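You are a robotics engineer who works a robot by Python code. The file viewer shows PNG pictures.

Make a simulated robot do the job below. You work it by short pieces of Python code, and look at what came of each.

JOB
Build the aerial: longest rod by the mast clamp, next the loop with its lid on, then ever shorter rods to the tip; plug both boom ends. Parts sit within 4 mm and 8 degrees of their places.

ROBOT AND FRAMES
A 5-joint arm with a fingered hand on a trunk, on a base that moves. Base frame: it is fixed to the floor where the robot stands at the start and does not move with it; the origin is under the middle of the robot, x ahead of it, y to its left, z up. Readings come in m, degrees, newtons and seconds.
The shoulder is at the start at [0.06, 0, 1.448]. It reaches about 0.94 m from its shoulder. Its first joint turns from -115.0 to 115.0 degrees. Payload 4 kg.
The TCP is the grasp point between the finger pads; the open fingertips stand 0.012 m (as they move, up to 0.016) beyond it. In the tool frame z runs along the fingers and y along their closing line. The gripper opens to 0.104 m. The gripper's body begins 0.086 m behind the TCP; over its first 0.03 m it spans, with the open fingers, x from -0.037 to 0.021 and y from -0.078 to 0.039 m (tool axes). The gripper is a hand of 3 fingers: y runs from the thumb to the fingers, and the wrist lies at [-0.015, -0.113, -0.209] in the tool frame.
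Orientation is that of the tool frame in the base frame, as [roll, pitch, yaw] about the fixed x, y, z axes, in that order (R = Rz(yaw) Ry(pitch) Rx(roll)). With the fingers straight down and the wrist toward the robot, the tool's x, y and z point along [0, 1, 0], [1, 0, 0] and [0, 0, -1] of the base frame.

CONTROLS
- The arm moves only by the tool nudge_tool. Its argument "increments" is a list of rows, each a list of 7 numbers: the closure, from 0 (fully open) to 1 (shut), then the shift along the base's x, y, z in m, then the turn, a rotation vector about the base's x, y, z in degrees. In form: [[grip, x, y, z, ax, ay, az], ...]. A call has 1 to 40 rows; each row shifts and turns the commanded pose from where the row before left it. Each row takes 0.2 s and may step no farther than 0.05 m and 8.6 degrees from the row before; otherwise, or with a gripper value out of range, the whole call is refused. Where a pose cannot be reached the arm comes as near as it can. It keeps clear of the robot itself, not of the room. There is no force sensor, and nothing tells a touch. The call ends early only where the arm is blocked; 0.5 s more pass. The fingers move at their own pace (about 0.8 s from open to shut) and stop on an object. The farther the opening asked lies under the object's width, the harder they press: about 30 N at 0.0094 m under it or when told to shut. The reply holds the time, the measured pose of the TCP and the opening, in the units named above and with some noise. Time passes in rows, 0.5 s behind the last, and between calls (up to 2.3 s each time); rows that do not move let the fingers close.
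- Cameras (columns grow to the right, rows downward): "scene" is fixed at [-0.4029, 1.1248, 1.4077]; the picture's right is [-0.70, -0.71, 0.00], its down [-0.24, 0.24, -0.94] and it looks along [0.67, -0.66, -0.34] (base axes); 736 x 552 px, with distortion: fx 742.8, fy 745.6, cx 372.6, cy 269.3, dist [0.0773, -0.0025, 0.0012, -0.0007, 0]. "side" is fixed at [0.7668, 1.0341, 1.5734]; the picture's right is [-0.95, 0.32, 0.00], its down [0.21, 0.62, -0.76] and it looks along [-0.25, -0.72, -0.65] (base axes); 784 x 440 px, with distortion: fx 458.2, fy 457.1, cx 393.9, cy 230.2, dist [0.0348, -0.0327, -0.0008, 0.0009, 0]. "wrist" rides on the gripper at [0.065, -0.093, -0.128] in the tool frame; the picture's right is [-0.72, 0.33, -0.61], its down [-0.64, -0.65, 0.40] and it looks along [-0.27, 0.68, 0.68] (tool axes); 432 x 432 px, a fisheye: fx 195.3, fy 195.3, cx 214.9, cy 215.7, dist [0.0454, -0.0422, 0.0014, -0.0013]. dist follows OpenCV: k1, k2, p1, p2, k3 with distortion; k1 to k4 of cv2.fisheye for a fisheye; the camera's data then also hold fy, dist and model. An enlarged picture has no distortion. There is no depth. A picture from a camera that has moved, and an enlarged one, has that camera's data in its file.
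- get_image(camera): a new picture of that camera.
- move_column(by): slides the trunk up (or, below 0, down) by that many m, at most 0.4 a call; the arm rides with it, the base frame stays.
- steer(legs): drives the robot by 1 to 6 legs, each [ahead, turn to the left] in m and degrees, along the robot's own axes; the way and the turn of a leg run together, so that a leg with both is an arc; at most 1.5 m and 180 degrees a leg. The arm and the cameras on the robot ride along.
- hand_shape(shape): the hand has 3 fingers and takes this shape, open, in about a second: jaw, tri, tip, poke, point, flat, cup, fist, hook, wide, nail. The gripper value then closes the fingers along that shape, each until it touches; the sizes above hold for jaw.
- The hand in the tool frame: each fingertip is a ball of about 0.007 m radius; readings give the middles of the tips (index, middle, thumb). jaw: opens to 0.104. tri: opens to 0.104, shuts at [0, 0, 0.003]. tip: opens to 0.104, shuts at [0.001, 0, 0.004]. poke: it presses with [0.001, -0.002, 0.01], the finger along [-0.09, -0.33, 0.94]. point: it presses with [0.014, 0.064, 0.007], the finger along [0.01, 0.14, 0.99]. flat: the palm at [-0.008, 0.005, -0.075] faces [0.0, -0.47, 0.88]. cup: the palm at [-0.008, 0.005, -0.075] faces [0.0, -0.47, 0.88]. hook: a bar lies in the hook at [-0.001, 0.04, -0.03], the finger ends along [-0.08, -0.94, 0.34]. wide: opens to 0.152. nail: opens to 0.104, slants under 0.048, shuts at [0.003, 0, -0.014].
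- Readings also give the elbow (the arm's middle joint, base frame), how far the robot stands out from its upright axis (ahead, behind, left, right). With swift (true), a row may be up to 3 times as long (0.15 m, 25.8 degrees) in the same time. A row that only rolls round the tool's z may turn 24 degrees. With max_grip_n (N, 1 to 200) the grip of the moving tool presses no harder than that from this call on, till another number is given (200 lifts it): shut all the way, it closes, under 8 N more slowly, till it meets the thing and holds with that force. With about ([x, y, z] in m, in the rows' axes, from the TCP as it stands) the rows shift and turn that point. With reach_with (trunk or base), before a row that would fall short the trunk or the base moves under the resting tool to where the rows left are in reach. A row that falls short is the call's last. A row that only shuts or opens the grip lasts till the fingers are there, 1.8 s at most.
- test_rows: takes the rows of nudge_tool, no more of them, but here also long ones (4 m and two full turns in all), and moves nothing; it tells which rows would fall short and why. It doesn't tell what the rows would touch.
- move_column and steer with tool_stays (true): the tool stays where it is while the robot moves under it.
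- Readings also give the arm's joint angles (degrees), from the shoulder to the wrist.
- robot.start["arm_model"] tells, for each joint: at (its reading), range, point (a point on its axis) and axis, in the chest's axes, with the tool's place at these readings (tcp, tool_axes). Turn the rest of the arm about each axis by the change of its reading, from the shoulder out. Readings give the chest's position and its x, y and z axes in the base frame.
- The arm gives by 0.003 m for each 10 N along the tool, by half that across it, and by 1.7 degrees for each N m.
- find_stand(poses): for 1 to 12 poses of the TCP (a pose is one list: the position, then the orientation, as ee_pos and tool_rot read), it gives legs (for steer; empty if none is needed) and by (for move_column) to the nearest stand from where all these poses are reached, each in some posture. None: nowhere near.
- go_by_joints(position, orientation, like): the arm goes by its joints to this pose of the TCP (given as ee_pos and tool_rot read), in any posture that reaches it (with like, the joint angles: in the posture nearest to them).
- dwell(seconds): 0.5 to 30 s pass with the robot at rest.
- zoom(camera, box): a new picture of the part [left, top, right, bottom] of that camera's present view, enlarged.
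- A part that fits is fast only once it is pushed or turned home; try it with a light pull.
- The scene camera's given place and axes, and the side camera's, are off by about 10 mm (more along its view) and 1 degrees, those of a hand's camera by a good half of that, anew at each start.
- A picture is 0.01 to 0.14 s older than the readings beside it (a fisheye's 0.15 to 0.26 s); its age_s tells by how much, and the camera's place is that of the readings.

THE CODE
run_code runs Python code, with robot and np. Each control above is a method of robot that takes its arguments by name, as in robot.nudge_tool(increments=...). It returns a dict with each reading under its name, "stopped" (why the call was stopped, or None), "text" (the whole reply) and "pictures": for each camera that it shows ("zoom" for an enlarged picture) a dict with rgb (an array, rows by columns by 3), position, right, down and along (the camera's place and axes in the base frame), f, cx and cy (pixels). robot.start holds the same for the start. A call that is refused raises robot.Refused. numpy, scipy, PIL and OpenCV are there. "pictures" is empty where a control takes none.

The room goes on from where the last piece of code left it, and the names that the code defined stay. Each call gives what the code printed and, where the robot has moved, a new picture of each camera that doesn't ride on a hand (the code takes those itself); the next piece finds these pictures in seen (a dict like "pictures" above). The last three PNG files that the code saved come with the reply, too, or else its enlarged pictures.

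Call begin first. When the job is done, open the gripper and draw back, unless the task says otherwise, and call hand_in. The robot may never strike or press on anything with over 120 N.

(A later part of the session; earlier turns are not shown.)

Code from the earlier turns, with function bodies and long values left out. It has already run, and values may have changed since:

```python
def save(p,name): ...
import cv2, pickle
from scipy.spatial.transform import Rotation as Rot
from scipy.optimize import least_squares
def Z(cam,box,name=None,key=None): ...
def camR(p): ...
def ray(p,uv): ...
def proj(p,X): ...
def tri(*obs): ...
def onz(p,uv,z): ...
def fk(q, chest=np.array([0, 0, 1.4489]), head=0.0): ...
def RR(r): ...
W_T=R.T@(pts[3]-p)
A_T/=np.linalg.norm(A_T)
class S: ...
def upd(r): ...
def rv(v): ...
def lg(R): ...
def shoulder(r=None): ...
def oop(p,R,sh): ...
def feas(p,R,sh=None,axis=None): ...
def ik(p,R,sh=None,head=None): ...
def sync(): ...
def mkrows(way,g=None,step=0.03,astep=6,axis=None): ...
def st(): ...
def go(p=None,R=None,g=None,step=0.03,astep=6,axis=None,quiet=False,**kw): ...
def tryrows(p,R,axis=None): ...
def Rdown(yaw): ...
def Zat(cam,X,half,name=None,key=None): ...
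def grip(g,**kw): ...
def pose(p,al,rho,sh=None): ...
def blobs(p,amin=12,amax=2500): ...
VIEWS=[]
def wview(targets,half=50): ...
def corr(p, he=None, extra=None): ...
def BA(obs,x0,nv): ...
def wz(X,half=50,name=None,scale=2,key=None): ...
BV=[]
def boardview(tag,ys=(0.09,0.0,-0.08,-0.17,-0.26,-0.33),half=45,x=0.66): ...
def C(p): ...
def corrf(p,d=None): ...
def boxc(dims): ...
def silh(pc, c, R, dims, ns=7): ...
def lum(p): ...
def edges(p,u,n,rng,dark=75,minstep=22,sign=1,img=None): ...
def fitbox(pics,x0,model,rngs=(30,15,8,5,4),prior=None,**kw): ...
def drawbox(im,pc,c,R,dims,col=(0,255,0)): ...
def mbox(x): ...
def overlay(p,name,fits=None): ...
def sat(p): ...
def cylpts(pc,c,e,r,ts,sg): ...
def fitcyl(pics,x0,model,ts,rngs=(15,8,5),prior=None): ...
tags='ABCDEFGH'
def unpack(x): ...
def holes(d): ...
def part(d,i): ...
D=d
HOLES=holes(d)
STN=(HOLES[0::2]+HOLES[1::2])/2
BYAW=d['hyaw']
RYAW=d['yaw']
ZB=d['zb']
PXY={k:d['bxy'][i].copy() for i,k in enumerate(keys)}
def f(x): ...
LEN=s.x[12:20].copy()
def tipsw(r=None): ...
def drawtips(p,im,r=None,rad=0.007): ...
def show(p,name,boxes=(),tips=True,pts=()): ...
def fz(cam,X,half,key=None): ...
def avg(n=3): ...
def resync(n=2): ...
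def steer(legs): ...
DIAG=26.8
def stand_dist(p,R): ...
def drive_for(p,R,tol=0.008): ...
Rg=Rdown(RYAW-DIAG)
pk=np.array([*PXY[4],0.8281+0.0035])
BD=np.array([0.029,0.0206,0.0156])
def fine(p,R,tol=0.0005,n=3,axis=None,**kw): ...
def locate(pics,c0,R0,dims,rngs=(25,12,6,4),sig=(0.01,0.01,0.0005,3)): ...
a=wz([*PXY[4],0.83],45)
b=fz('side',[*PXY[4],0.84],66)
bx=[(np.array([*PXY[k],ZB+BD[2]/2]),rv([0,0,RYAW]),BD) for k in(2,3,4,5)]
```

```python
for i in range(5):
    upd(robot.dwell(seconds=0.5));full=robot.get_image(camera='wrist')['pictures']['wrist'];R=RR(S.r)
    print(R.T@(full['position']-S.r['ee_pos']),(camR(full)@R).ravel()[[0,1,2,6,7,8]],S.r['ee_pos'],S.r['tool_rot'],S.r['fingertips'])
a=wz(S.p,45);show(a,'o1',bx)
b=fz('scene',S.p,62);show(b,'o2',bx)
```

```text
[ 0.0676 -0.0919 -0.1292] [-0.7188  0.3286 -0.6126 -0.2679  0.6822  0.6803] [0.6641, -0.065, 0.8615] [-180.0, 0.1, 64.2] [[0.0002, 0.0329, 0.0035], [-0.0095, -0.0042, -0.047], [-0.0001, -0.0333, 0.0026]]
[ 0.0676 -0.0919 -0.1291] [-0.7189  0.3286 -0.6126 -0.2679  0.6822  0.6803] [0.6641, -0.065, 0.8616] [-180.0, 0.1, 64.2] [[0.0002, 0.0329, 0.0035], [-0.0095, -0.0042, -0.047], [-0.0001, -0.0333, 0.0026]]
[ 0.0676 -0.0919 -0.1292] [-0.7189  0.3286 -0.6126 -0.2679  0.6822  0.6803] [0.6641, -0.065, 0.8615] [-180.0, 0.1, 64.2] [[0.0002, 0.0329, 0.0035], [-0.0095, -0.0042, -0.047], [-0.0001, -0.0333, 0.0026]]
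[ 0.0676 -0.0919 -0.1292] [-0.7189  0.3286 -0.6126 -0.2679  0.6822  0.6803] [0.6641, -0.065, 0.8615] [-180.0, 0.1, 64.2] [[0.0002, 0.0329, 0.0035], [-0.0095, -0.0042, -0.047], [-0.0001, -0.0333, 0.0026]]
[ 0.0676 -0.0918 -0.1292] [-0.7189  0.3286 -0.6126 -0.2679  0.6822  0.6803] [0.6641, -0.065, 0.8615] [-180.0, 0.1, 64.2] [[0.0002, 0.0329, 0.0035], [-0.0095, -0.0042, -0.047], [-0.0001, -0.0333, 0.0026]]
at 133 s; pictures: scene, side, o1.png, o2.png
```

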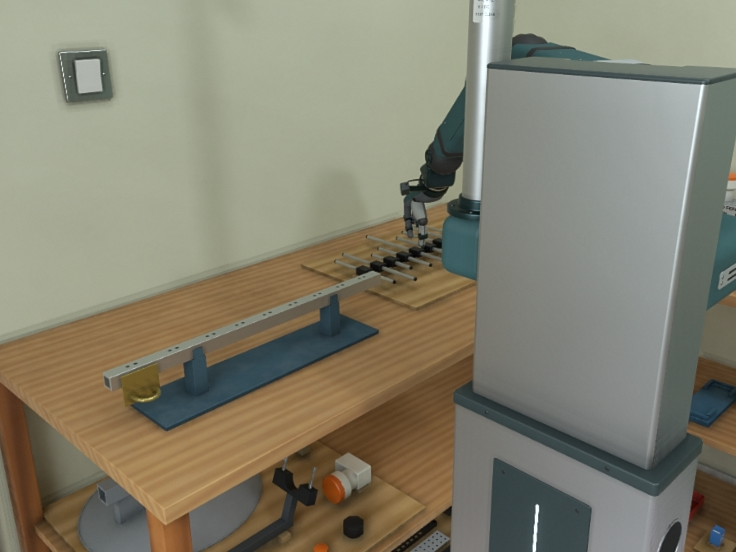

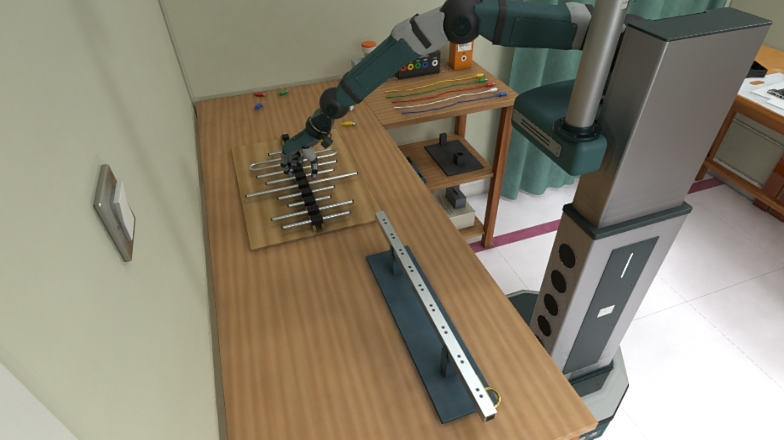

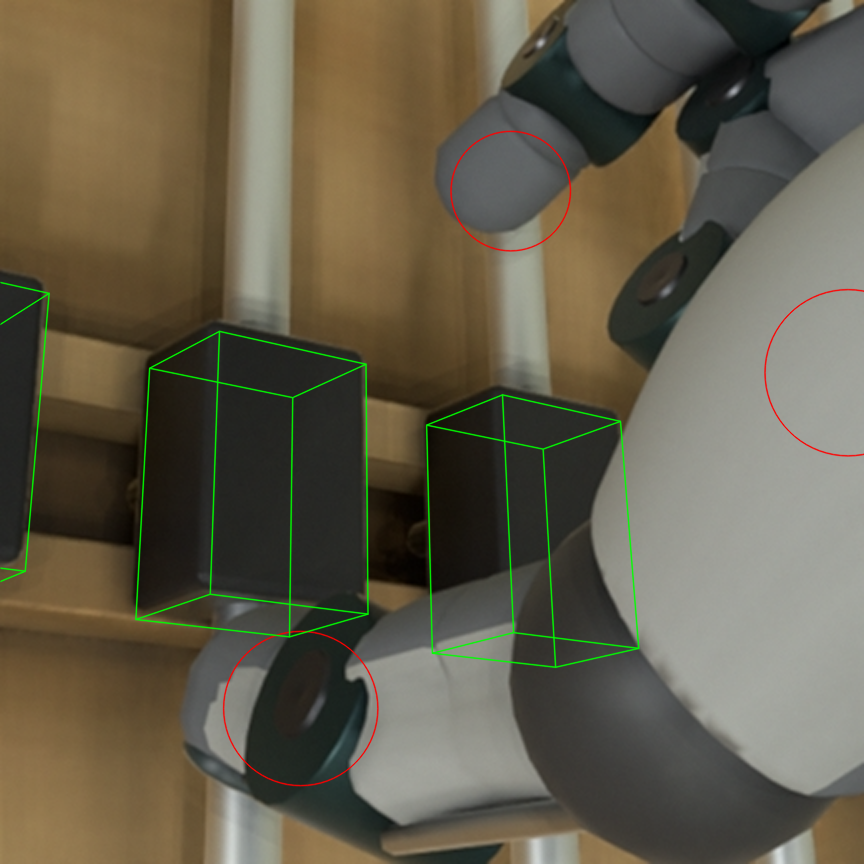

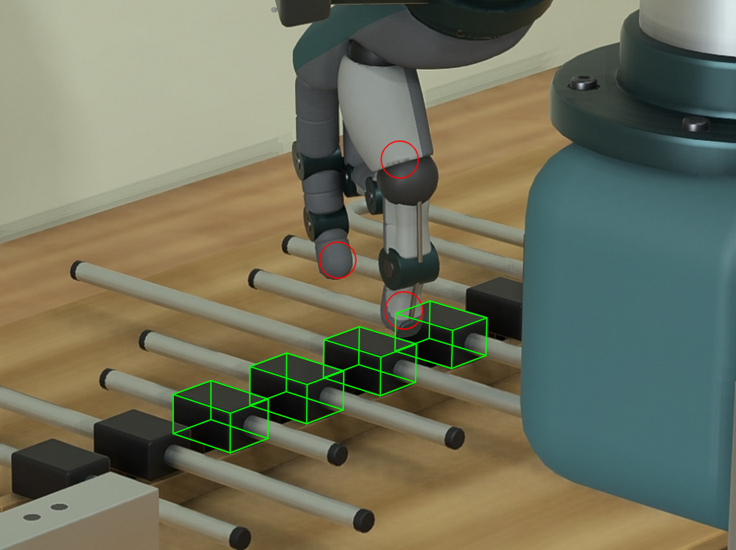

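```python
rows_=[(V['full'],V['r']) for V in VIEWS]+[([p for p in BV if p['tag']==t][0]['full'],[p for p in BV if p['tag']==t][0]['r']) for t in tags]+[(a['full'],a['r'])]
Rct=None
for i,(F,r) in enumerate(rows_):
    R=RR(r);ct=R.T@(F['position']-r['ee_pos']);M=camR(F)@R
    if Rct is None:Rct=M
    pf,Rf,_=fk(r['joint angles'],np.array(r['chest position']),np.degrees(np.arctan2(r['chest axes'][0][1],r['chest axes'][0][0])))
    dw=R@(ct-[0.065,-0.093,-0.128])
    print(i,(ct*1000).round(1),'world',(dw*1000).round(1),lg(Rct.T@M).round(2),'fk-ee',((pf-r['ee_pos'])*1000).round(1),'ex',(D['ex'][i][:3]*1000).round(1) if i<20 else '')
```

```text
0 [  65.3  -91.  -127.7] world [ 1.4  1.5 -0.3] [0. 0. 0.] fk-ee [-0.7  1.5  0.9] ex [ 0.1 -0.1  0.1]
1 [  63.5  -91.6 -129.3] world [ 2.  -0.3  1.3] [-0.03  0.09  0.07] fk-ee [ 0.5 -0.9  1.7] ex [ 0.4  0.3 -0.6]
2 [  64.   -91.4 -129.3] world [2.3 0.1 0.4] [-0.1   0.08 -0.01] fk-ee [-0.9 -0.9 -1.2] ex [-0.3  0.3 -0.7]
3 [  66.4  -91.9 -128.7] world [1.4 1.3 0.2] [-0.09  0.07 -0.07] fk-ee [-0.2 -1.5  0.2] ex [ 0.  -0.1 -0. ]
4 [  68.   -93.6 -128.2] world [1.8 2.4 0.7] [ 0.07  0.16 -0.01] fk-ee [ 1.3 -0.5 -0.6] ex [ 0.3 -0.6  0.1]
5 [  65.9  -92.8 -127.1] world [ 0.9  0.4 -0.7] [0.   0.2  0.09] fk-ee [ 0.5 -1.5  0.6] ex [ 0.3 -0.3  0.7]
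6 [  66.   -92.5 -129.2] world [1.2 0.2 1.1] [-0.12  0.06  0.  ] fk-ee [ 0.  -0.6 -0.4] ex [ 0.3 -0.  -0.9]
7 [  61.7  -90.6 -127.9] world [ 4.   0.5 -0. ] [-0.14 -0.01 -0.11] fk-ee [ 1.2 -1.4 -0.9] ex [-0.8  0.4 -0.4]
8 [  61.7  -91.7 -127.4] world [ 3.1  1.6 -0.7] [-0.06  0.07 -0.04] fk-ee [ 1.9 -2.3 -0.2] ex [-0.3 -0.7  0.6]
9 [  64.9  -93.9 -127. ] world [ 1.2 -0.5 -0.2] [-0.03  0.19 -0.03] fk-ee [ 2.  -1.   0.4] ex [ 0.4  1.  -0.2]
10 [  63.8  -90.2 -126.7] world [ 3.1  1.2 -0.7] [-0.03  0.25 -0.09] fk-ee [ 1.3 -0.9 -0.3] ex [-0.2 -0.2  1.1]
11 [  64.4  -90.5 -127.1] world [ 2.5  1.  -0.6] [-0.04  0.12  0.02] fk-ee [ 1.3 -0.7  0. ] ex [-0.3 -0.   0.2]
12 [  66.2  -92.1 -129.4] world [1.4 1.  1.1] [-0.14  0.17  0.15] fk-ee [-0.1 -0.   2.2] ex [ 0.2 -0.4 -0.4]
13 [  65.3  -90.9 -128.8] world [ 2.3 -0.4 -0.1] [-0.21  0.18 -0.18] fk-ee [-0.9 -0.5  0.2] ex [-0.1  0.3 -0.8]
14 [  66.8  -91.9 -128.7] world [1.9 1.  0.3] [-0.   -0.08  0.02] fk-ee [-0.1  1.   1.3] ex [ 0.5 -0.1  0.7]
15 [  65.8  -90.  -127.7] world [ 3.1 -0.2 -0.6] [-0.01  0.02  0.02] fk-ee [ 1.3 -0.3  0.8] ex [-0.3  0.2  0.2]
16 [  66.9  -92.5 -127.8] world [ 1.9 -0.2  0.1] [0.01 0.14 0.04] fk-ee [ 0.4 -0.3  1.7] ex [-0.1  0.1  0. ]
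17 [  66.4  -92.5 -128.1] world [1.4 0.1 0.5] [-0.1   0.08  0.  ] fk-ee [-0.2  0.3  1.3] ex [-0.1  0.6 -0.3]
18 [  64.2  -90.5 -128.9] world [ 1.8  2.  -0.5] [-0.14  0.09  0.22] fk-ee [-0.8 -0.4  0.1] ex [ 0.1 -0.4 -0.2]
19 [  65.3  -89.9 -128.3] world [ 1.9  2.1 -1.3] [-0.07  0.2  -0.  ] fk-ee [-0.3  0.5 -1.6] ex [-0.1 -0.3  0.7]
20 [  67.6  -91.8 -129.2] world [2.2 1.8 1.2] [-0.2   0.14  0.06] fk-ee [-0.6  1.4 -0.3] ex
at 133 s; pictures: none, as the robot has not moved
```

```python
A_=[];b_=[]
for F,r in rows_:
    A_.append(np.hstack([RR(r),np.eye(3)]));b_.append(F['position']-np.array(r['ee_pos']))
A_.append(np.hstack([np.eye(3)*2,np.zeros((3,3))]));b_.append(np.array([0.065,-0.093,-0.128])*2)
sol=np.linalg.lstsq(np.vstack(A_),np.concatenate(b_),rcond=None)[0];CT=sol[:3];OFF=sol[3:];print(CT,OFF)
MCT=Rot.from_matrix([camR(F)@RR(r) for F,r in rows_]).mean().as_matrix()
def upd(r):
    if 'ee_pos' in r:
        r=dict(r);r['ee_raw']=r['ee_pos'];r['ee_pos']=(np.array(r['ee_pos'])+OFF).round(4).tolist();r['chest position']=(np.array(r['chest position'])+OFF).round(4).tolist()
        S.r=r; S.log.append({k:v for k,v in r.items() if k not in('pictures',)})
    if r.get('stopped'): print('STOPPED:',r['stopped'])
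    return r
def camtool(F):
    F=F.get('full',F);R=camR(F).T@MCT;return np.array(F['position'])-R@CT,R
def resync(n=0):
    upd(robot.dwell(seconds=0.5))
    F=robot.get_image(camera='wrist')['pictures']['wrist'];pc,Rc=camtool(F)
    S.m=0.6*pc+0.4*np.array(S.r['ee_pos']);S.mR=Rot.from_matrix([Rc,RR(S.r)]).mean().as_matrix();S.sh=shoulder();S.tips=np.array(S.r['fingertips'])
    S.p=S.m.copy();S.R=feas(S.m,S.mR,S.sh)
def drawtips(p,im,r=None,rad=0.007):
    pc=C(p)
    pt,Rt=camtool(p) if p.get('cam')=='wrist' else (np.array(S.r['ee_pos']),RR(S.r))
    for X,rad in zip(pt+np.array(S.r['fingertips'])@Rt.T,(0.0065,0.0065,0.0075)):
        u=proj(pc,X)[0];rr=pc['f']*rad/((X-pc['position'])@pc['along']);cv2.circle(im,(int(u[0]*8),int(u[1]*8)),int(rr*8),(255,0,0),1,cv2.LINE_AA,3)
resync()
fine(pk+[0,0,0.02],Rg,tol=0.0008)
go(pk,Rg,step=0.01);resync();print(S.m-pk)
a=wz(S.p,45);show(a,'o1',bx[2:3]);b=fz('scene',S.p,62);show(b,'o2',bx[2:3]);b=fz('side',S.p,66);show(b,'o3',bx[2:3])
```

```text
[ 0.0649 -0.0928 -0.1281] [0.0019 0.0008 0.0001]
fine: err mm [-0.7 -1.3 -1.3] rot vs wish [-0.1  0.5  0.2] gap 0.0514 t 136.7
t 137.5 pos [0.6629, -0.0644, 0.8304] err mm [-0.5  0.3 -1.2] rot err [ 0.5  0.2 -0.4] gap 0.0514 q [-63.0, 80.5, 0.0, 51.0, 0.0, 11.7, 0.1] base [-0.0147, 0.3065, -89.1] chest z 1.2289
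[-0.0015  0.0004 -0.0005]
at 138 s; pictures: scene, side, o1.png, o2.png, o3.png
```

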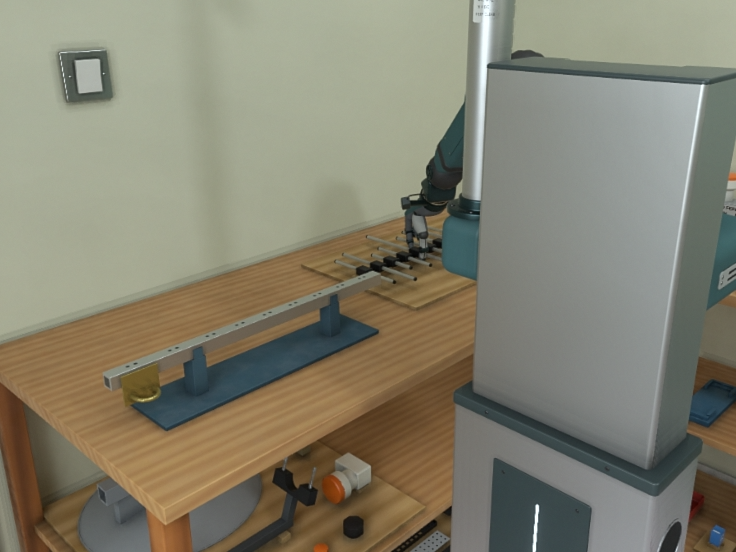

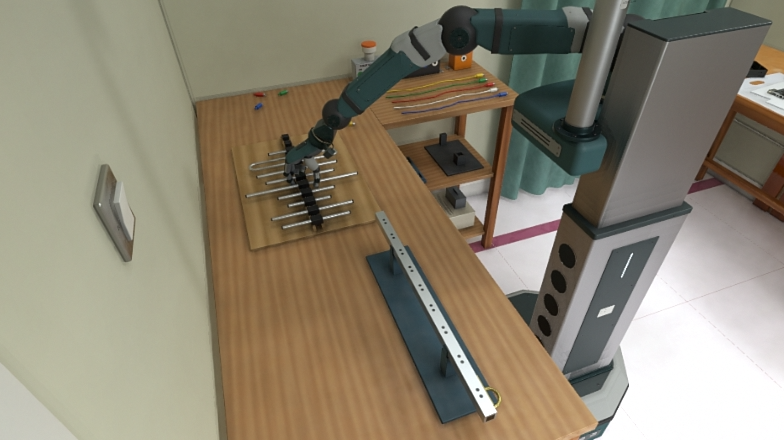

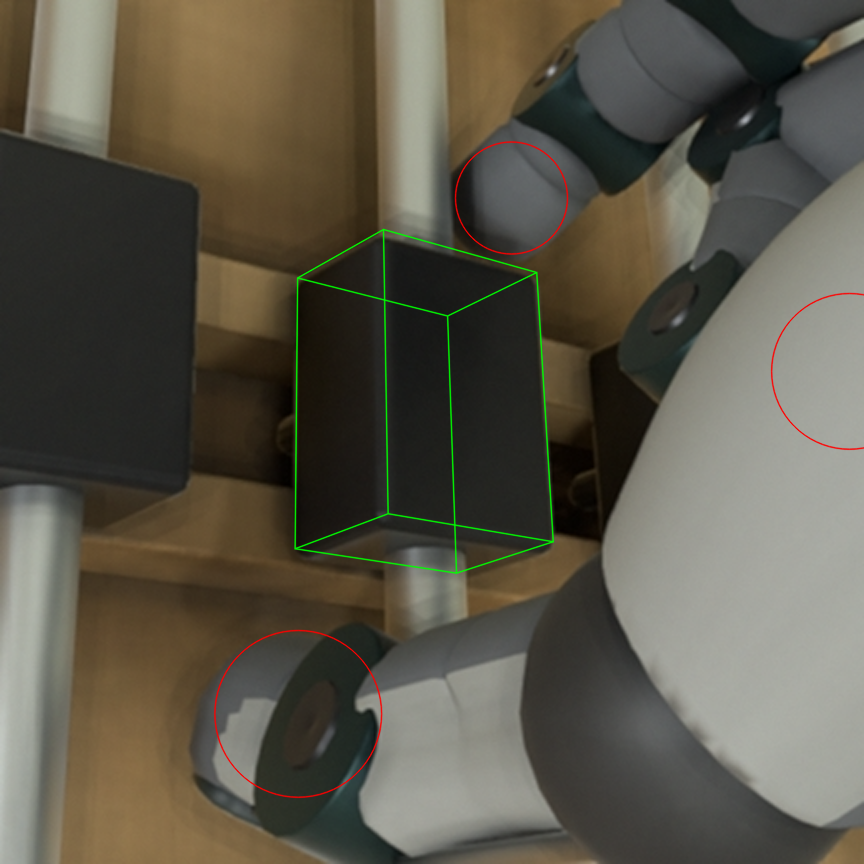

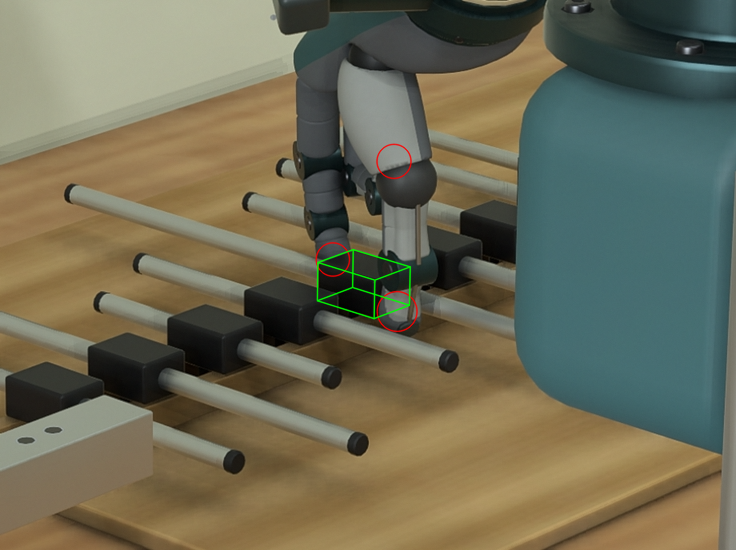

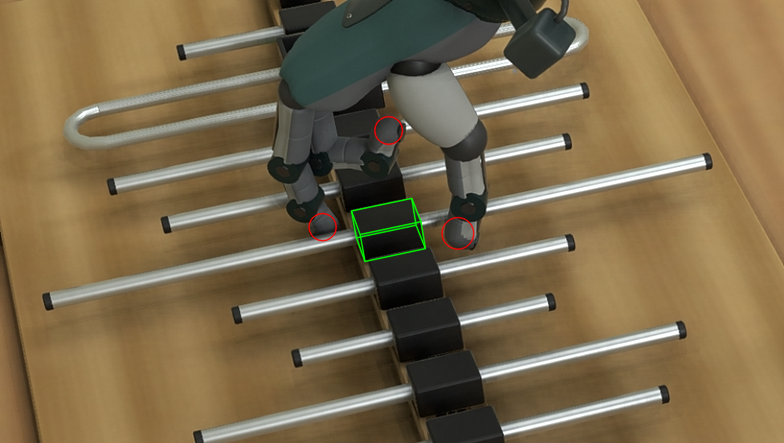

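```python
go(pk+[0,0,0.0003],Rg,quiet=True)
r=grip(1.0,max_grip_n=7);resync();print(r['finger_gap'],S.tips,S.m-pk)
a=wz(S.p,45);show(a,'o1',bx[2:3]);b=fz('side',S.p,66);show(b,'o3',bx[2:3])
```

```text
0.0291 [[ 0.      0.0212  0.0044]
 [-0.009  -0.003  -0.0561]
 [ 0.0005 -0.0243  0.0031]] [0.0011 0.0002 0.0005]
at 141 s; pictures: scene, side, o1.png, o3.png
```

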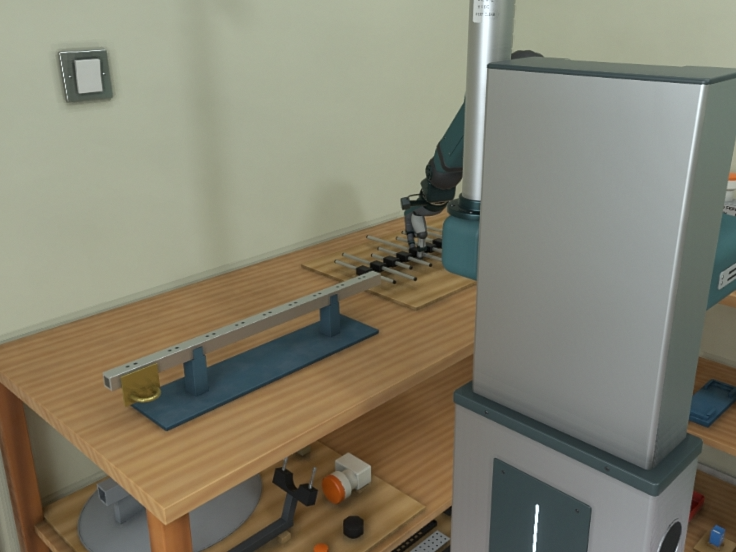

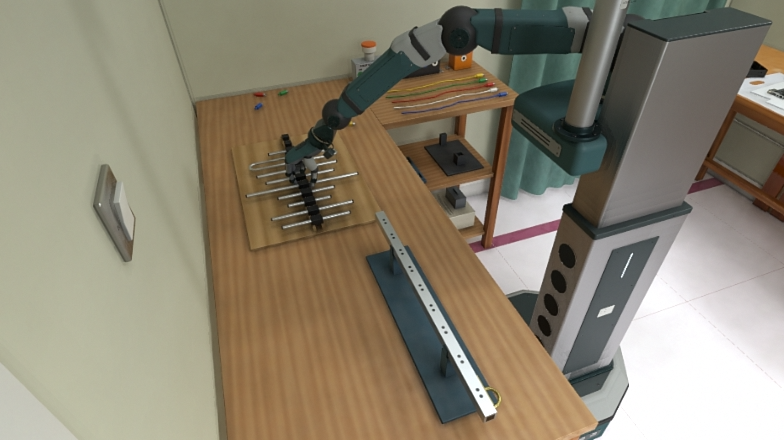

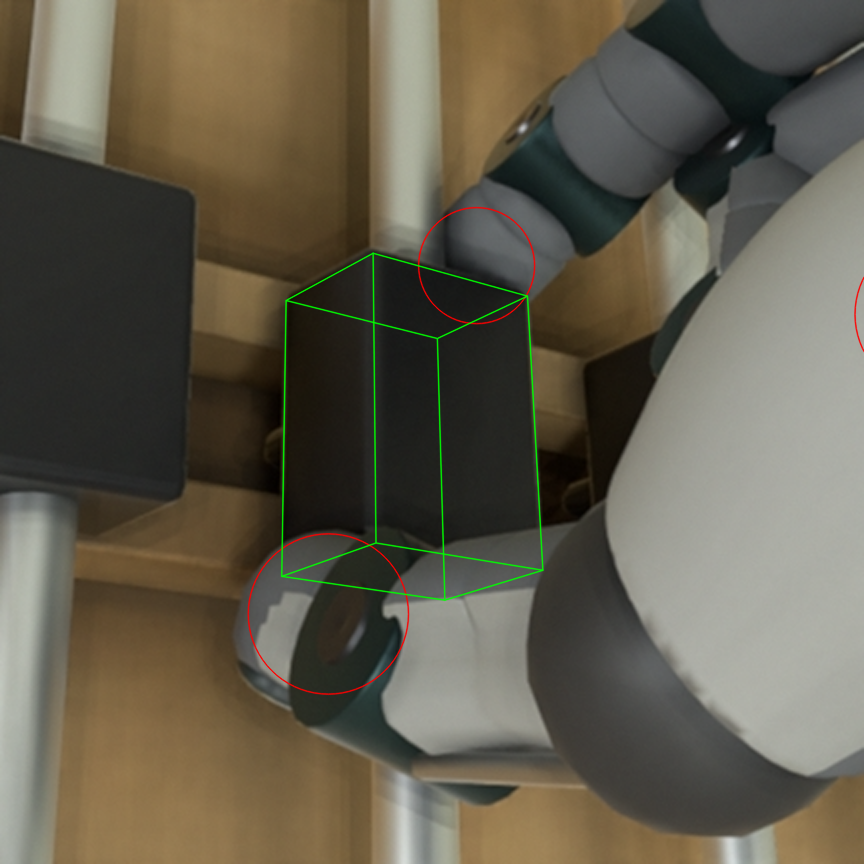

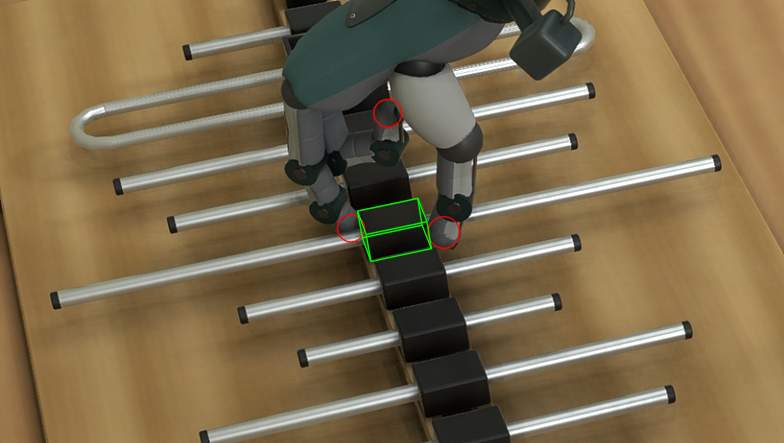

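```python
r=grip(1.0,max_grip_n=20);resync();print(r['finger_gap'],S.tips)
p0,R0=S.m.copy(),S.mR.copy()
cT=R0.T@(np.array([*PXY[4],ZB+BD[2]/2])-p0);RT=R0.T@rv([0,0,RYAW]);print(cT)
go(pk+[0,0,0.02],Rg,step=0.006);go(pk+[0,0,0.06],Rg,step=0.015);resync();print(S.tips)
def held(p=None):
    pt,Rt=(S.m,S.mR) if p is None else camtool(p);return pt+Rt@cT,Rt@RT
a=wz(S.p,45);show(a,'o1',[(*held(a),BD)]);b=fz('scene',S.p,100);show(b,'o2',[(*held(),BD)]);b=fz('side',S.p,66);show(b,'o3',[(*held(),BD)])
```

```text
0.0274 [[ 0.0017  0.0201  0.0044]
 [-0.0086 -0.0031 -0.0586]
 [ 0.0006 -0.0232  0.0028]]
[-0.0006 -0.0009  0.0042]
t 142.9 pos [0.6651, -0.0652, 0.8518] err mm [ 1.7 -0.5  0.2] rot err [0.  0.2 0.2] gap 0.0269 q [-63.0, 77.7, 0.0, 53.3, 0.0, 12.2, -0.3] base [-0.0147, 0.3065, -89.1] chest z 1.2289
t 143.9 pos [0.663, -0.0657, 0.8937] err mm [-0.4 -1.   2.1] rot err [-0.1  0.   0. ] gap 0.0269 q [-62.9, 71.9, 0.0, 57.8, 0.0, 13.4, -0.4] base [-0.0147, 0.3065, -89.1] chest z 1.2289
[[ 0.0017  0.0201  0.0044]
 [-0.0086 -0.0031 -0.0586]
 [ 0.0009 -0.0232  0.003 ]]
at 144 s; pictures: scene, side, o1.png, o2.png, o3.png
```

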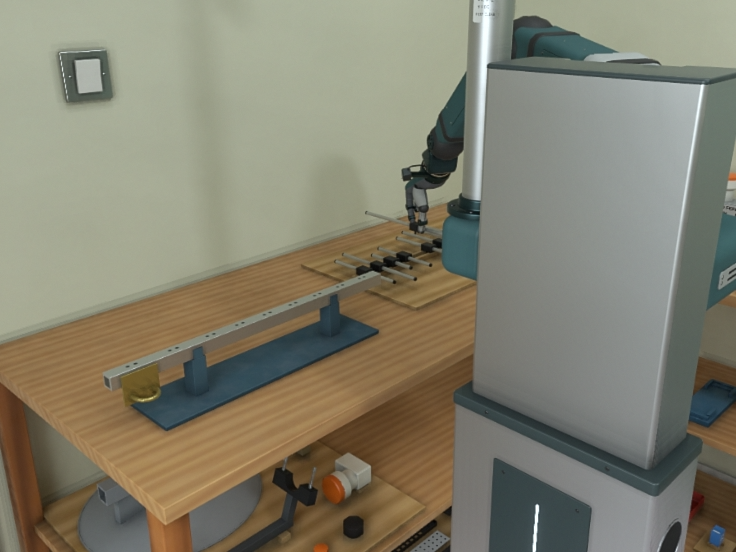

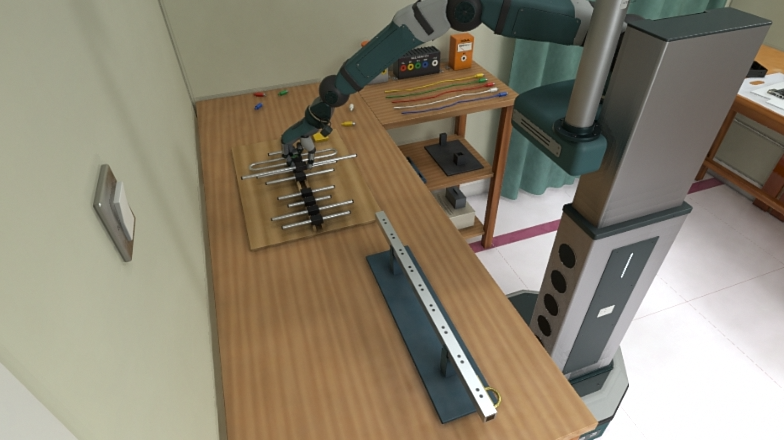

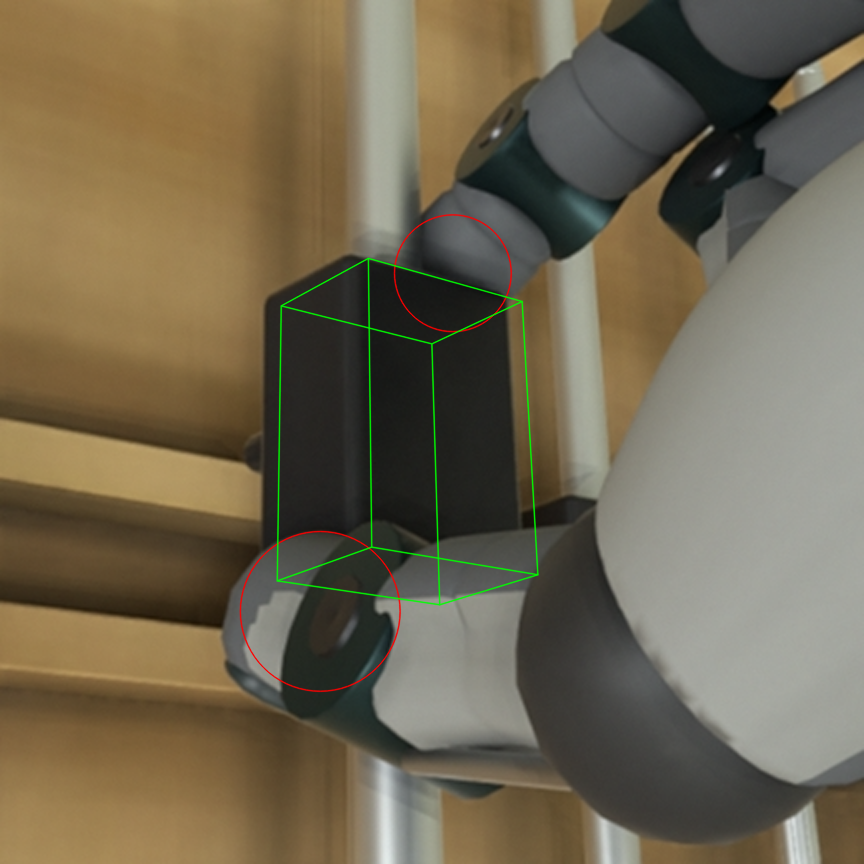

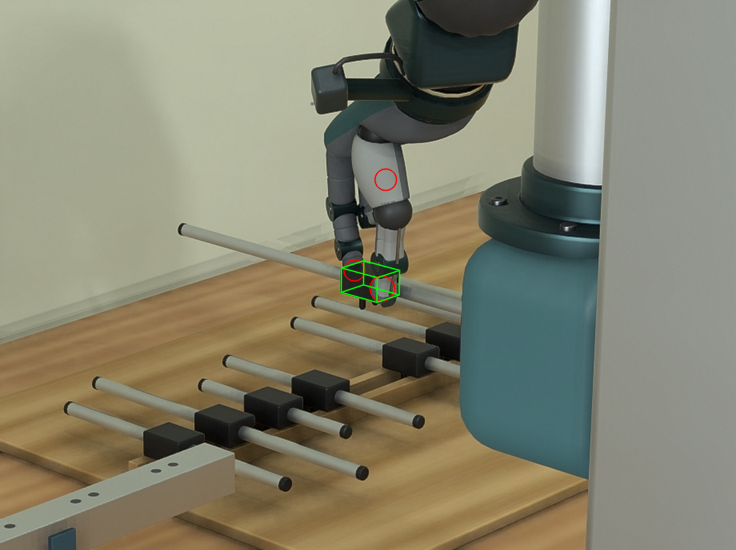

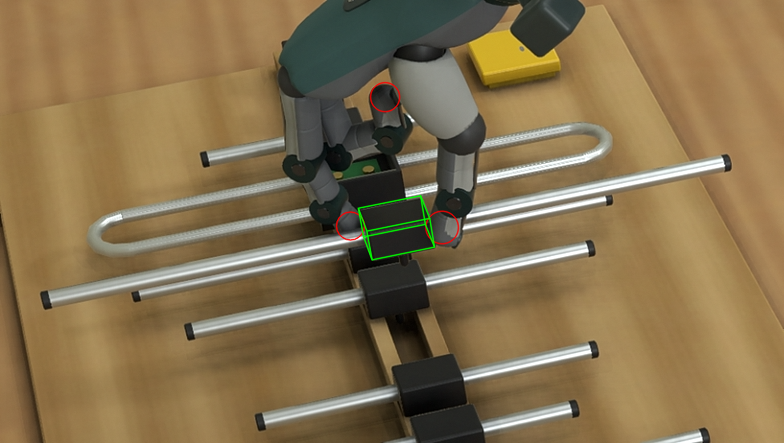

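```python
def sampmask(pc,u,p):
    # drop samples hidden by / lying on the fingers (wrist and fixed cameras)
    return np.ones(len(u),bool)
def fitpart(pics,c0,R0,dims,tubes=(),rngs=(25,12,6,4),sig=(0.003,0.003,0.003,4,4,4),fixsig=0.0007,dark=62,verbose=True,caps=None,boxkw={}):
    # tubes: list of (offset in part frame, radius, ts)
    pcs=[C(p) for p in pics];x=np.zeros(12);sig=np.array(sig)
    def mod(x,p):
        c=c0+x[:3];cam=p.get('cam')
        if cam=='side':c=c+x[6:9]
        if cam=='scene':c=c+x[9:12]
        return c,rv(x[3:6])@R0
    for rng0 in rngs:
        data=[]
        for p,pc in zip(pics,pcs):
            c,R=mod(x,p);H,W=p['rgb'].shape[:2];dist=np.linalg.norm(c-pc['position']);ppm=pc['f']/dist/1000
            rng=max(3,int(round(rng0*min(1,ppm/9))));w=1.0 if p.get('cam')=='wrist' else 1.5
            uc=proj(pc,c)[0]
            if dims is not None and 0<uc[0]<W and 0<uc[1]<H and (c-pc['position'])@pc['along']>0:
                s_,n=silh(pc,c,R,dims);e,ok=edges(p,proj(pc,c+(s_*dims/2)@R.T),n,rng,dark=dark,**boxkw)
                if ok.sum()>3:data.append(('b',p,pc,w,s_[ok],n[ok],e[ok]))
            for off,r,ts in tubes:
                cc=c+R@np.array(off);ts=np.array(ts);X=cc+ts[:,None]*R[:,0];u=proj(pc,X)
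                vis=((X-pc['position'])@pc['along']>0.01)&(u[:,0]>10)&(u[:,0]<W-10)&(u[:,1]>10)&(u[:,1]<H-10)
                if vis.sum()<2:continue
                t=np.r_[ts[vis],ts[vis]];sg=np.r_[np.ones(vis.sum()),-np.ones(vis.sum())]
                u=proj(pc,cylpts(pc,cc,R[:,0],r,t,sg));n=u-proj(pc,cc+t[:,None]*R[:,0]);n/=np.linalg.norm(n,axis=1)[:,None]
                e,ok=edges(p,u,n,rng,dark=70,minstep=30,img=sat(p))
                if ok.sum()>2:data.append(('t',p,pc,w,(np.array(off),r,t[ok],sg[ok]),n[ok],e[ok]))
        def f(x):
            res=[]
            for kind,p,pc,w,g,n,e in data:
                c,R=mod(x,p)
                X=c+(g*dims/2)@R.T if kind=='b' else cylpts(pc,c+R@g[0],R[:,0],g[1],g[2],g[3])
                res.append(w*((proj(pc,X)-e)*n).sum(1))
            res=np.concatenate(res)/max(1.5,rng0/4);res=np.sign(res)*np.sqrt(np.log1p(res**2))
            return np.r_[res*0.7,x[:6]/sig,x[6:]/fixsig]
        s=least_squares(f,x,x_scale=np.r_[[1e-3]*3,[1]*3,[1e-3]*6]);x=s.x
    cov=np.linalg.inv(s.jac.T@s.jac)
    if verbose:print('fit d mm',(x[:3]*1000).round(1),'deg',x[3:6].round(1),'sd',(np.sqrt(np.diag(cov))[:6]*[1e3,1e3,1e3,1,1,1]).round(2),'cams',(x[6:]*1000).round(1),'n',len(s.fun),'med',np.median(abs(s.fun)).round(2))
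    S.fitdata=data;S.fitx=x
    return c0+x[:3],rv(x[3:6])@R0
def rodtubes(L): return [((0,0,0.0003),0.0039,np.r_[-np.arange(0.02,L/2-0.008,0.004),np.arange(0.02,L/2-0.008,0.004)])]
def pegs(c,R,h=0.0156,l=0.010): return [c+R@[0,s_*0.006,-h/2-l] for s_ in(-1,1)]
def inhand(dims,tubes,L,names=('o1','o2'),scene=False,**kw):
    global cT,RT
    resync();a=wz(S.m,45);c,R=held(a)
    ps=[a]
    if L>0.1: ps+=[wz(c+s_*R[:,0]*min(0.085,L/2-0.02),55) for s_ in(-1,1)]
    b=fz('side',c,66);ps.append(b)
    if scene: ps.append(fz('scene',c,62))
    c,R=fitpart(ps,c,R,dims,tubes,**kw);pt,Rt=camtool(a);cT=Rt.T@(c-pt);RT=Rt.T@R
    print('cT mm',(cT*1000).round(1),'part rot vs boom',lg(R@rv([0,0,BYAW]).T).round(1))
    show(a,names[0],[(c,R,dims)],pts=pegs(c,R,dims[2]));show(b,names[1],[(c+S.fitx[6:9],R,dims)],pts=pegs(c+S.fitx[6:9],R,dims[2]))
    if scene:show(ps[-1],'o3',[(c+S.fitx[9:12],R,dims)],pts=pegs(c+S.fitx[9:12],R,dims[2]))
    return ps
go(pk+[0,0,0.13],Rg,quiet=True)
steer([[-0.25,0]])
inhand(BD,rodtubes(LEN[4]),LEN[4]);
```

```text
base [-0.0194, 0.5582, -88.8] tcp [0.6596 0.1853 0.9604]
fit d mm [ 0.8  2.  -0.7] deg [ 0.2 -0.8 -0.9] sd [0.21 0.28 0.37 1.35 0.13 0.12] cams [-0.1 -0.7  0.7  0.   0.   0. ] n 276 med 0.32
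cT mm [ 1.6 -1.1  4.9] part rot vs boom [ 0.4 -0.6 -1.1]
at 149 s; pictures: scene, side, o1.png, o2.png
```

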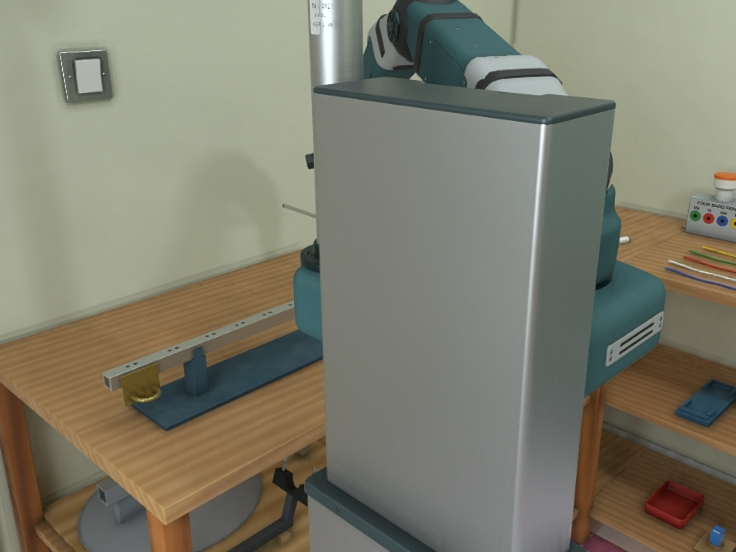

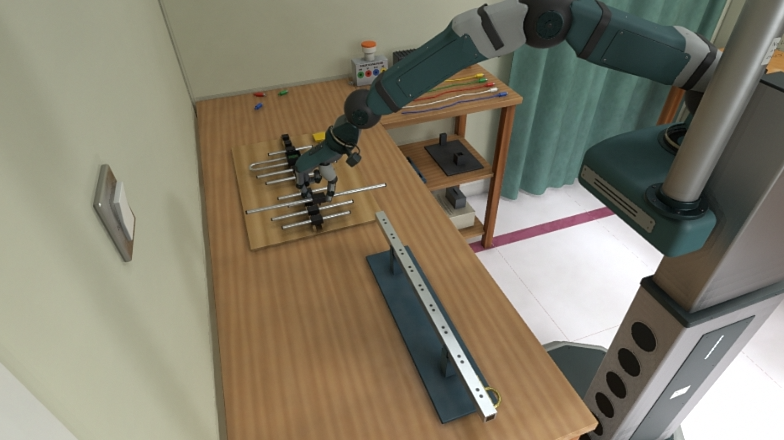

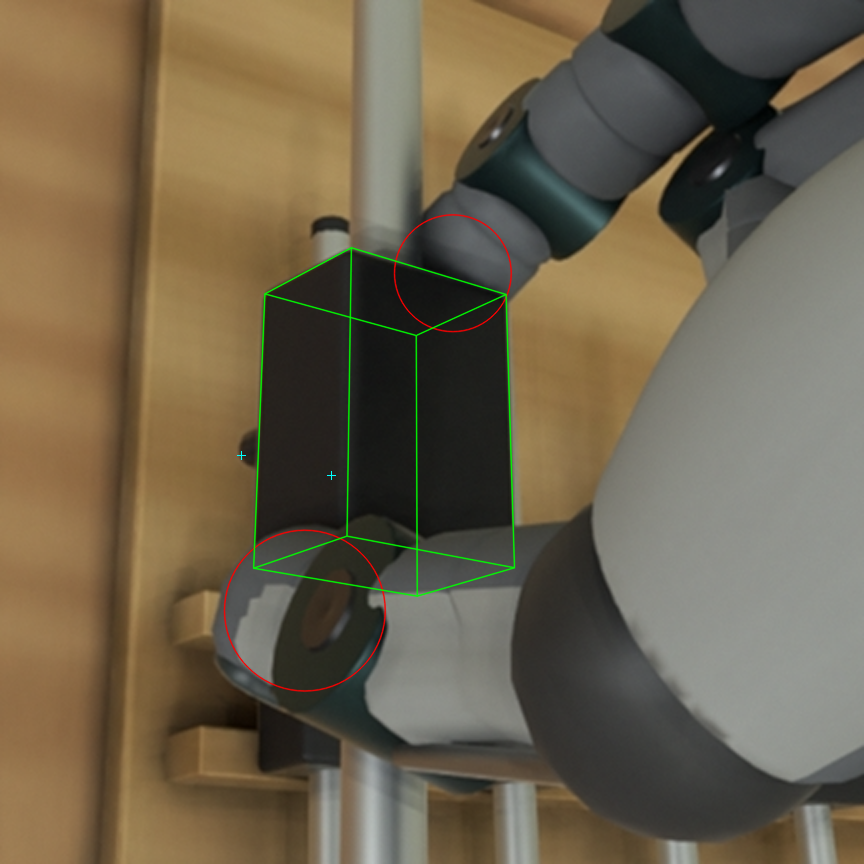

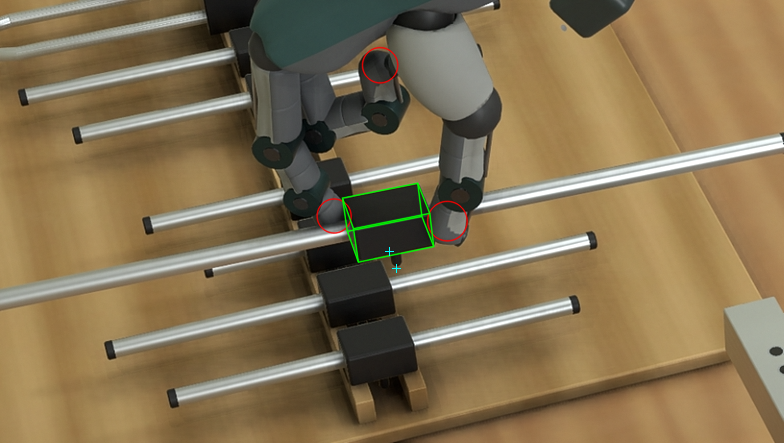

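```python
RB=rv([0,0,BYAW])
def toolfor(c,Rp=None):
    Rp=RB if Rp is None else Rp;R=Rp@RT.T;return c-R@cT,R
def partgo(c,Rp=None,**kw):
    p,R=toolfor(c,Rp);R=feas(p,R,S.sh);p=c-R@cT;return go(p,R,**kw)
def holeoff(ks,half=50):
    # apparent shift of the holes in the wrist camera, on the boom-top plane
    ds=[];zs=[]
    for k in ks:
        full=robot.get_image(camera='wrist')['pictures']['wrist'];u,v=proj(corr(full),STN[k])[0]
        if np.hypot(u-215,v-215)>185:continue
        z=wz(STN[k],half,scale=1);zs.append(z)
        for b in blobs(z):
            X=onz(C(z),b,STN[0][2]);dd=X-HOLES;j=np.argmin(np.linalg.norm(dd,axis=1))
            if np.linalg.norm(dd[j])<0.004:ds.append((j,dd[j]))
    print('holes',[(j,(d[:2]*1000).round(1).tolist()) for j,d in ds])
    return np.median([d for j,d in ds],0) if ds else np.zeros(3)
ct=STN[0]+[0,0,0.008]
go(S.p+[-0.13*np.cos(np.radians(26)),0.13*np.sin(np.radians(26)),0.01],quiet=True)
drive_for(*toolfor(ct))
partgo(ct+[0,0,0.04]);resync()
inhand(BD,rodtubes(LEN[4]),LEN[4]);print(holeoff([0,1,2]),held()[0]-ct)
```

```text
base [-0.0248, 1.0094, -89.0] tcp [0.5368 0.6925 0.9719]
stand error -0.0018
t 154.5 pos [0.5136, 0.7037, 0.9454] err mm [-1.4  0.6  0.4] rot err [ 0.1 -0.3 -0.3] gap 0.0252 q [-63.1, 45.0, 0.0, 104.9, 0.0, -6.7, -0.9] base [-0.0248, 1.0093, -89.0] chest z 1.2298
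fit d mm [ 0.4 -0.3 -0.2] deg [-1.7  1.3  0.1] sd [0.22 0.28 0.38 1.13 0.19 0.13] cams [-0.3 -0.3  0.3  0.   0.   0. ] n 278 med 0.25
cT mm [ 1.5 -0.6  5.1] part rot vs boom [-1.5  1.2 -0.2]
holes [(np.int64(0), [0.2, 0.9]), (np.int64(1), [0.2, 0.9]), (np.int64(0), [0.3, 0.9]), (np.int64(1), [0.2, 0.9]), (np.int64(8), [0.2, 1.0]), (np.int64(9), [0.1, 1.1]), (np.int64(10), [-0.0, 1.0])]
[0.0002 0.0009 0.    ] [-0.0005  0.0005  0.0399]
at 156 s; pictures: scene, side, o1.png, o2.png
```

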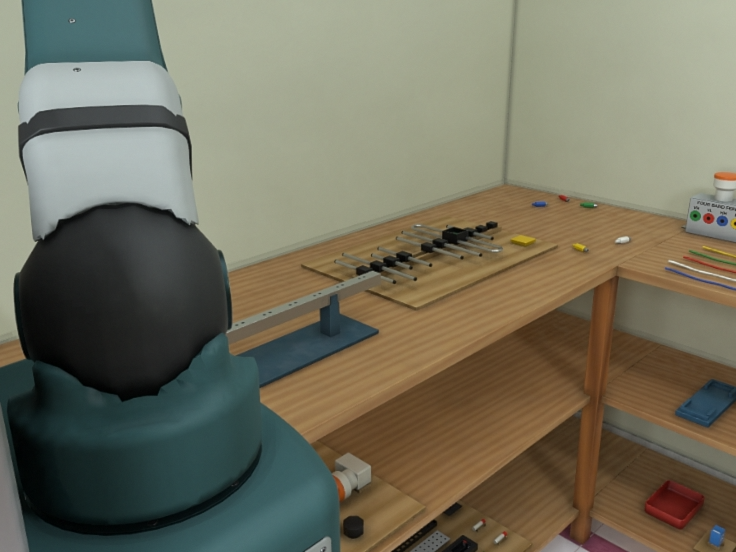

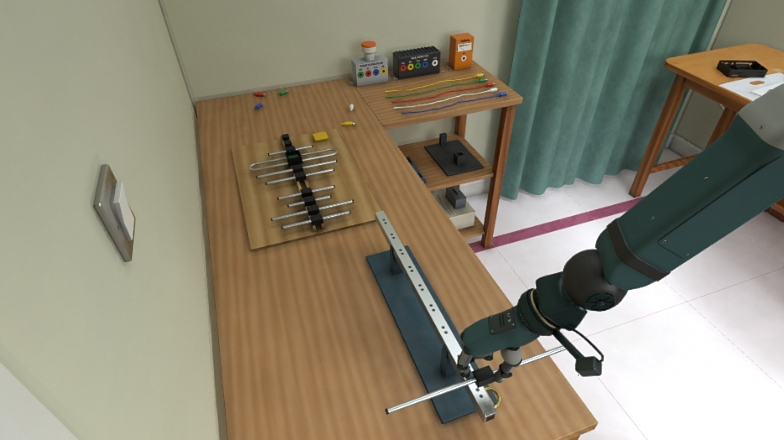

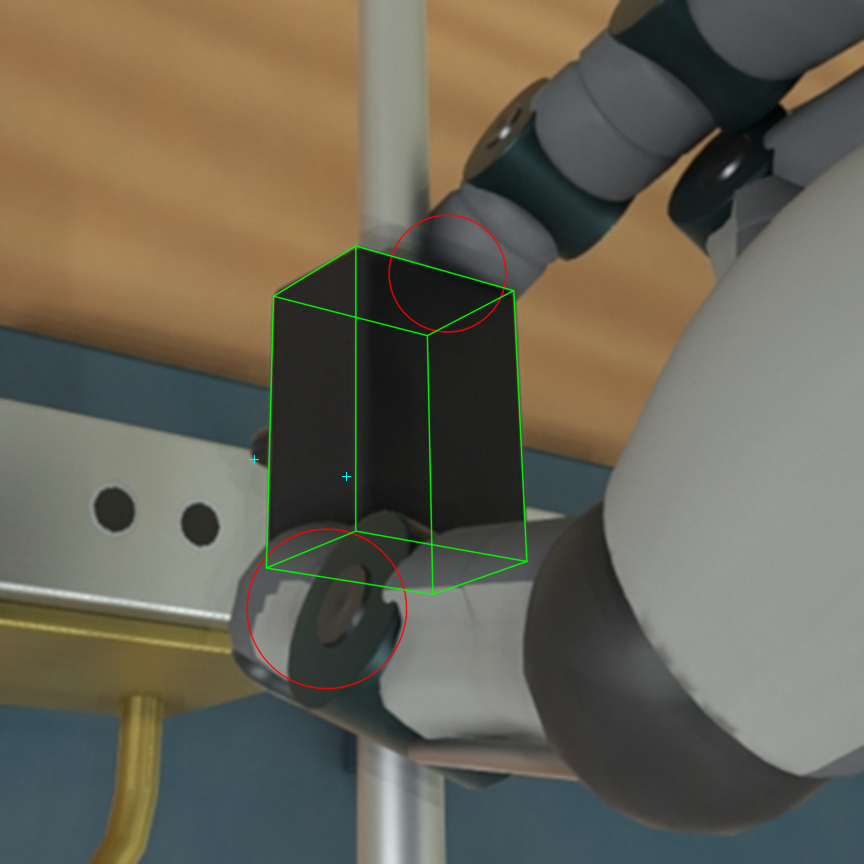

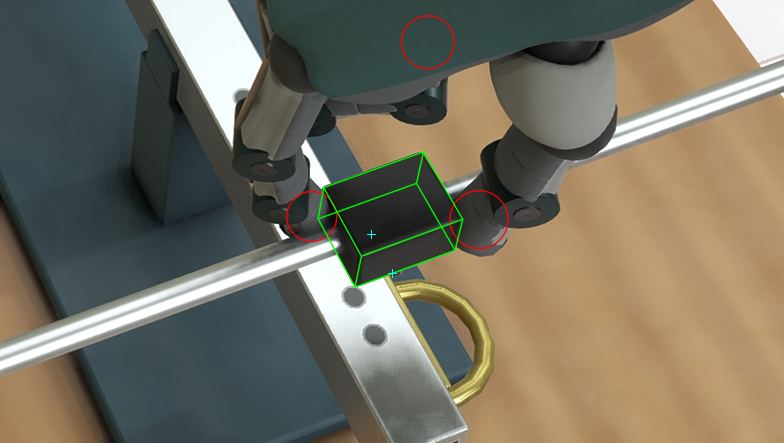

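```python
def rel(k,dims,tubes,L,h=None,ks=None,**kw):
    ps=inhand(dims,tubes,L,**kw);c,R=held(ps[0]);off=holeoff(ks or [k,min(k+1,8)])
    pg=np.mean(pegs(c,R,dims[2],0.008),0);e=pg-(STN[k]+off)
    cs=c+S.fitx[6:9];es=np.mean(pegs(cs,R,dims[2],0.008),0)-STN[k]
    print('peg tips minus holes mm: wrist',(e*1000).round(1),'side',(es*1000).round(1),'gap',S.r['finger_gap'],S.tips[[0,2]].ravel())
    return e
partgo(ct+[0,0.0003,0.012],step=0.01)
e=rel(0,BD,rodtubes(LEN[4]),LEN[4])
```

```text
t 156.5 pos [0.5159, 0.7041, 0.9166] err mm [ 1.3  0.4 -0.6] rot err [-0.   0.2  0.2] gap 0.0253 q [-63.2, 48.9, 0.0, 103.5, 0.0, -9.3, -0.2] base [-0.0248, 1.0093, -89.0] chest z 1.2298
fit d mm [ 0.2 -0.2 -0.4] deg [ 0.8 -0.7  0.2] sd [0.22 0.28 0.38 1.17 0.17 0.12] cams [-0.7 -0.5  0.5  0.   0.   0. ] n 292 med 0.25
cT mm [ 1.4 -0.3  5.5] part rot vs boom [-0.4  0.2 -0.5]
holes [(np.int64(6), [1.3, -0.9]), (np.int64(7), [1.3, -0.9])]
peg tips minus holes mm: wrist [0.  2.2 5. ] side [0.6 0.8 5.5] gap 0.0253 [ 0.0028  0.0196  0.0055  0.0011 -0.023   0.0033]
at 157 s; pictures: scene, side, o1.png, o2.png
```

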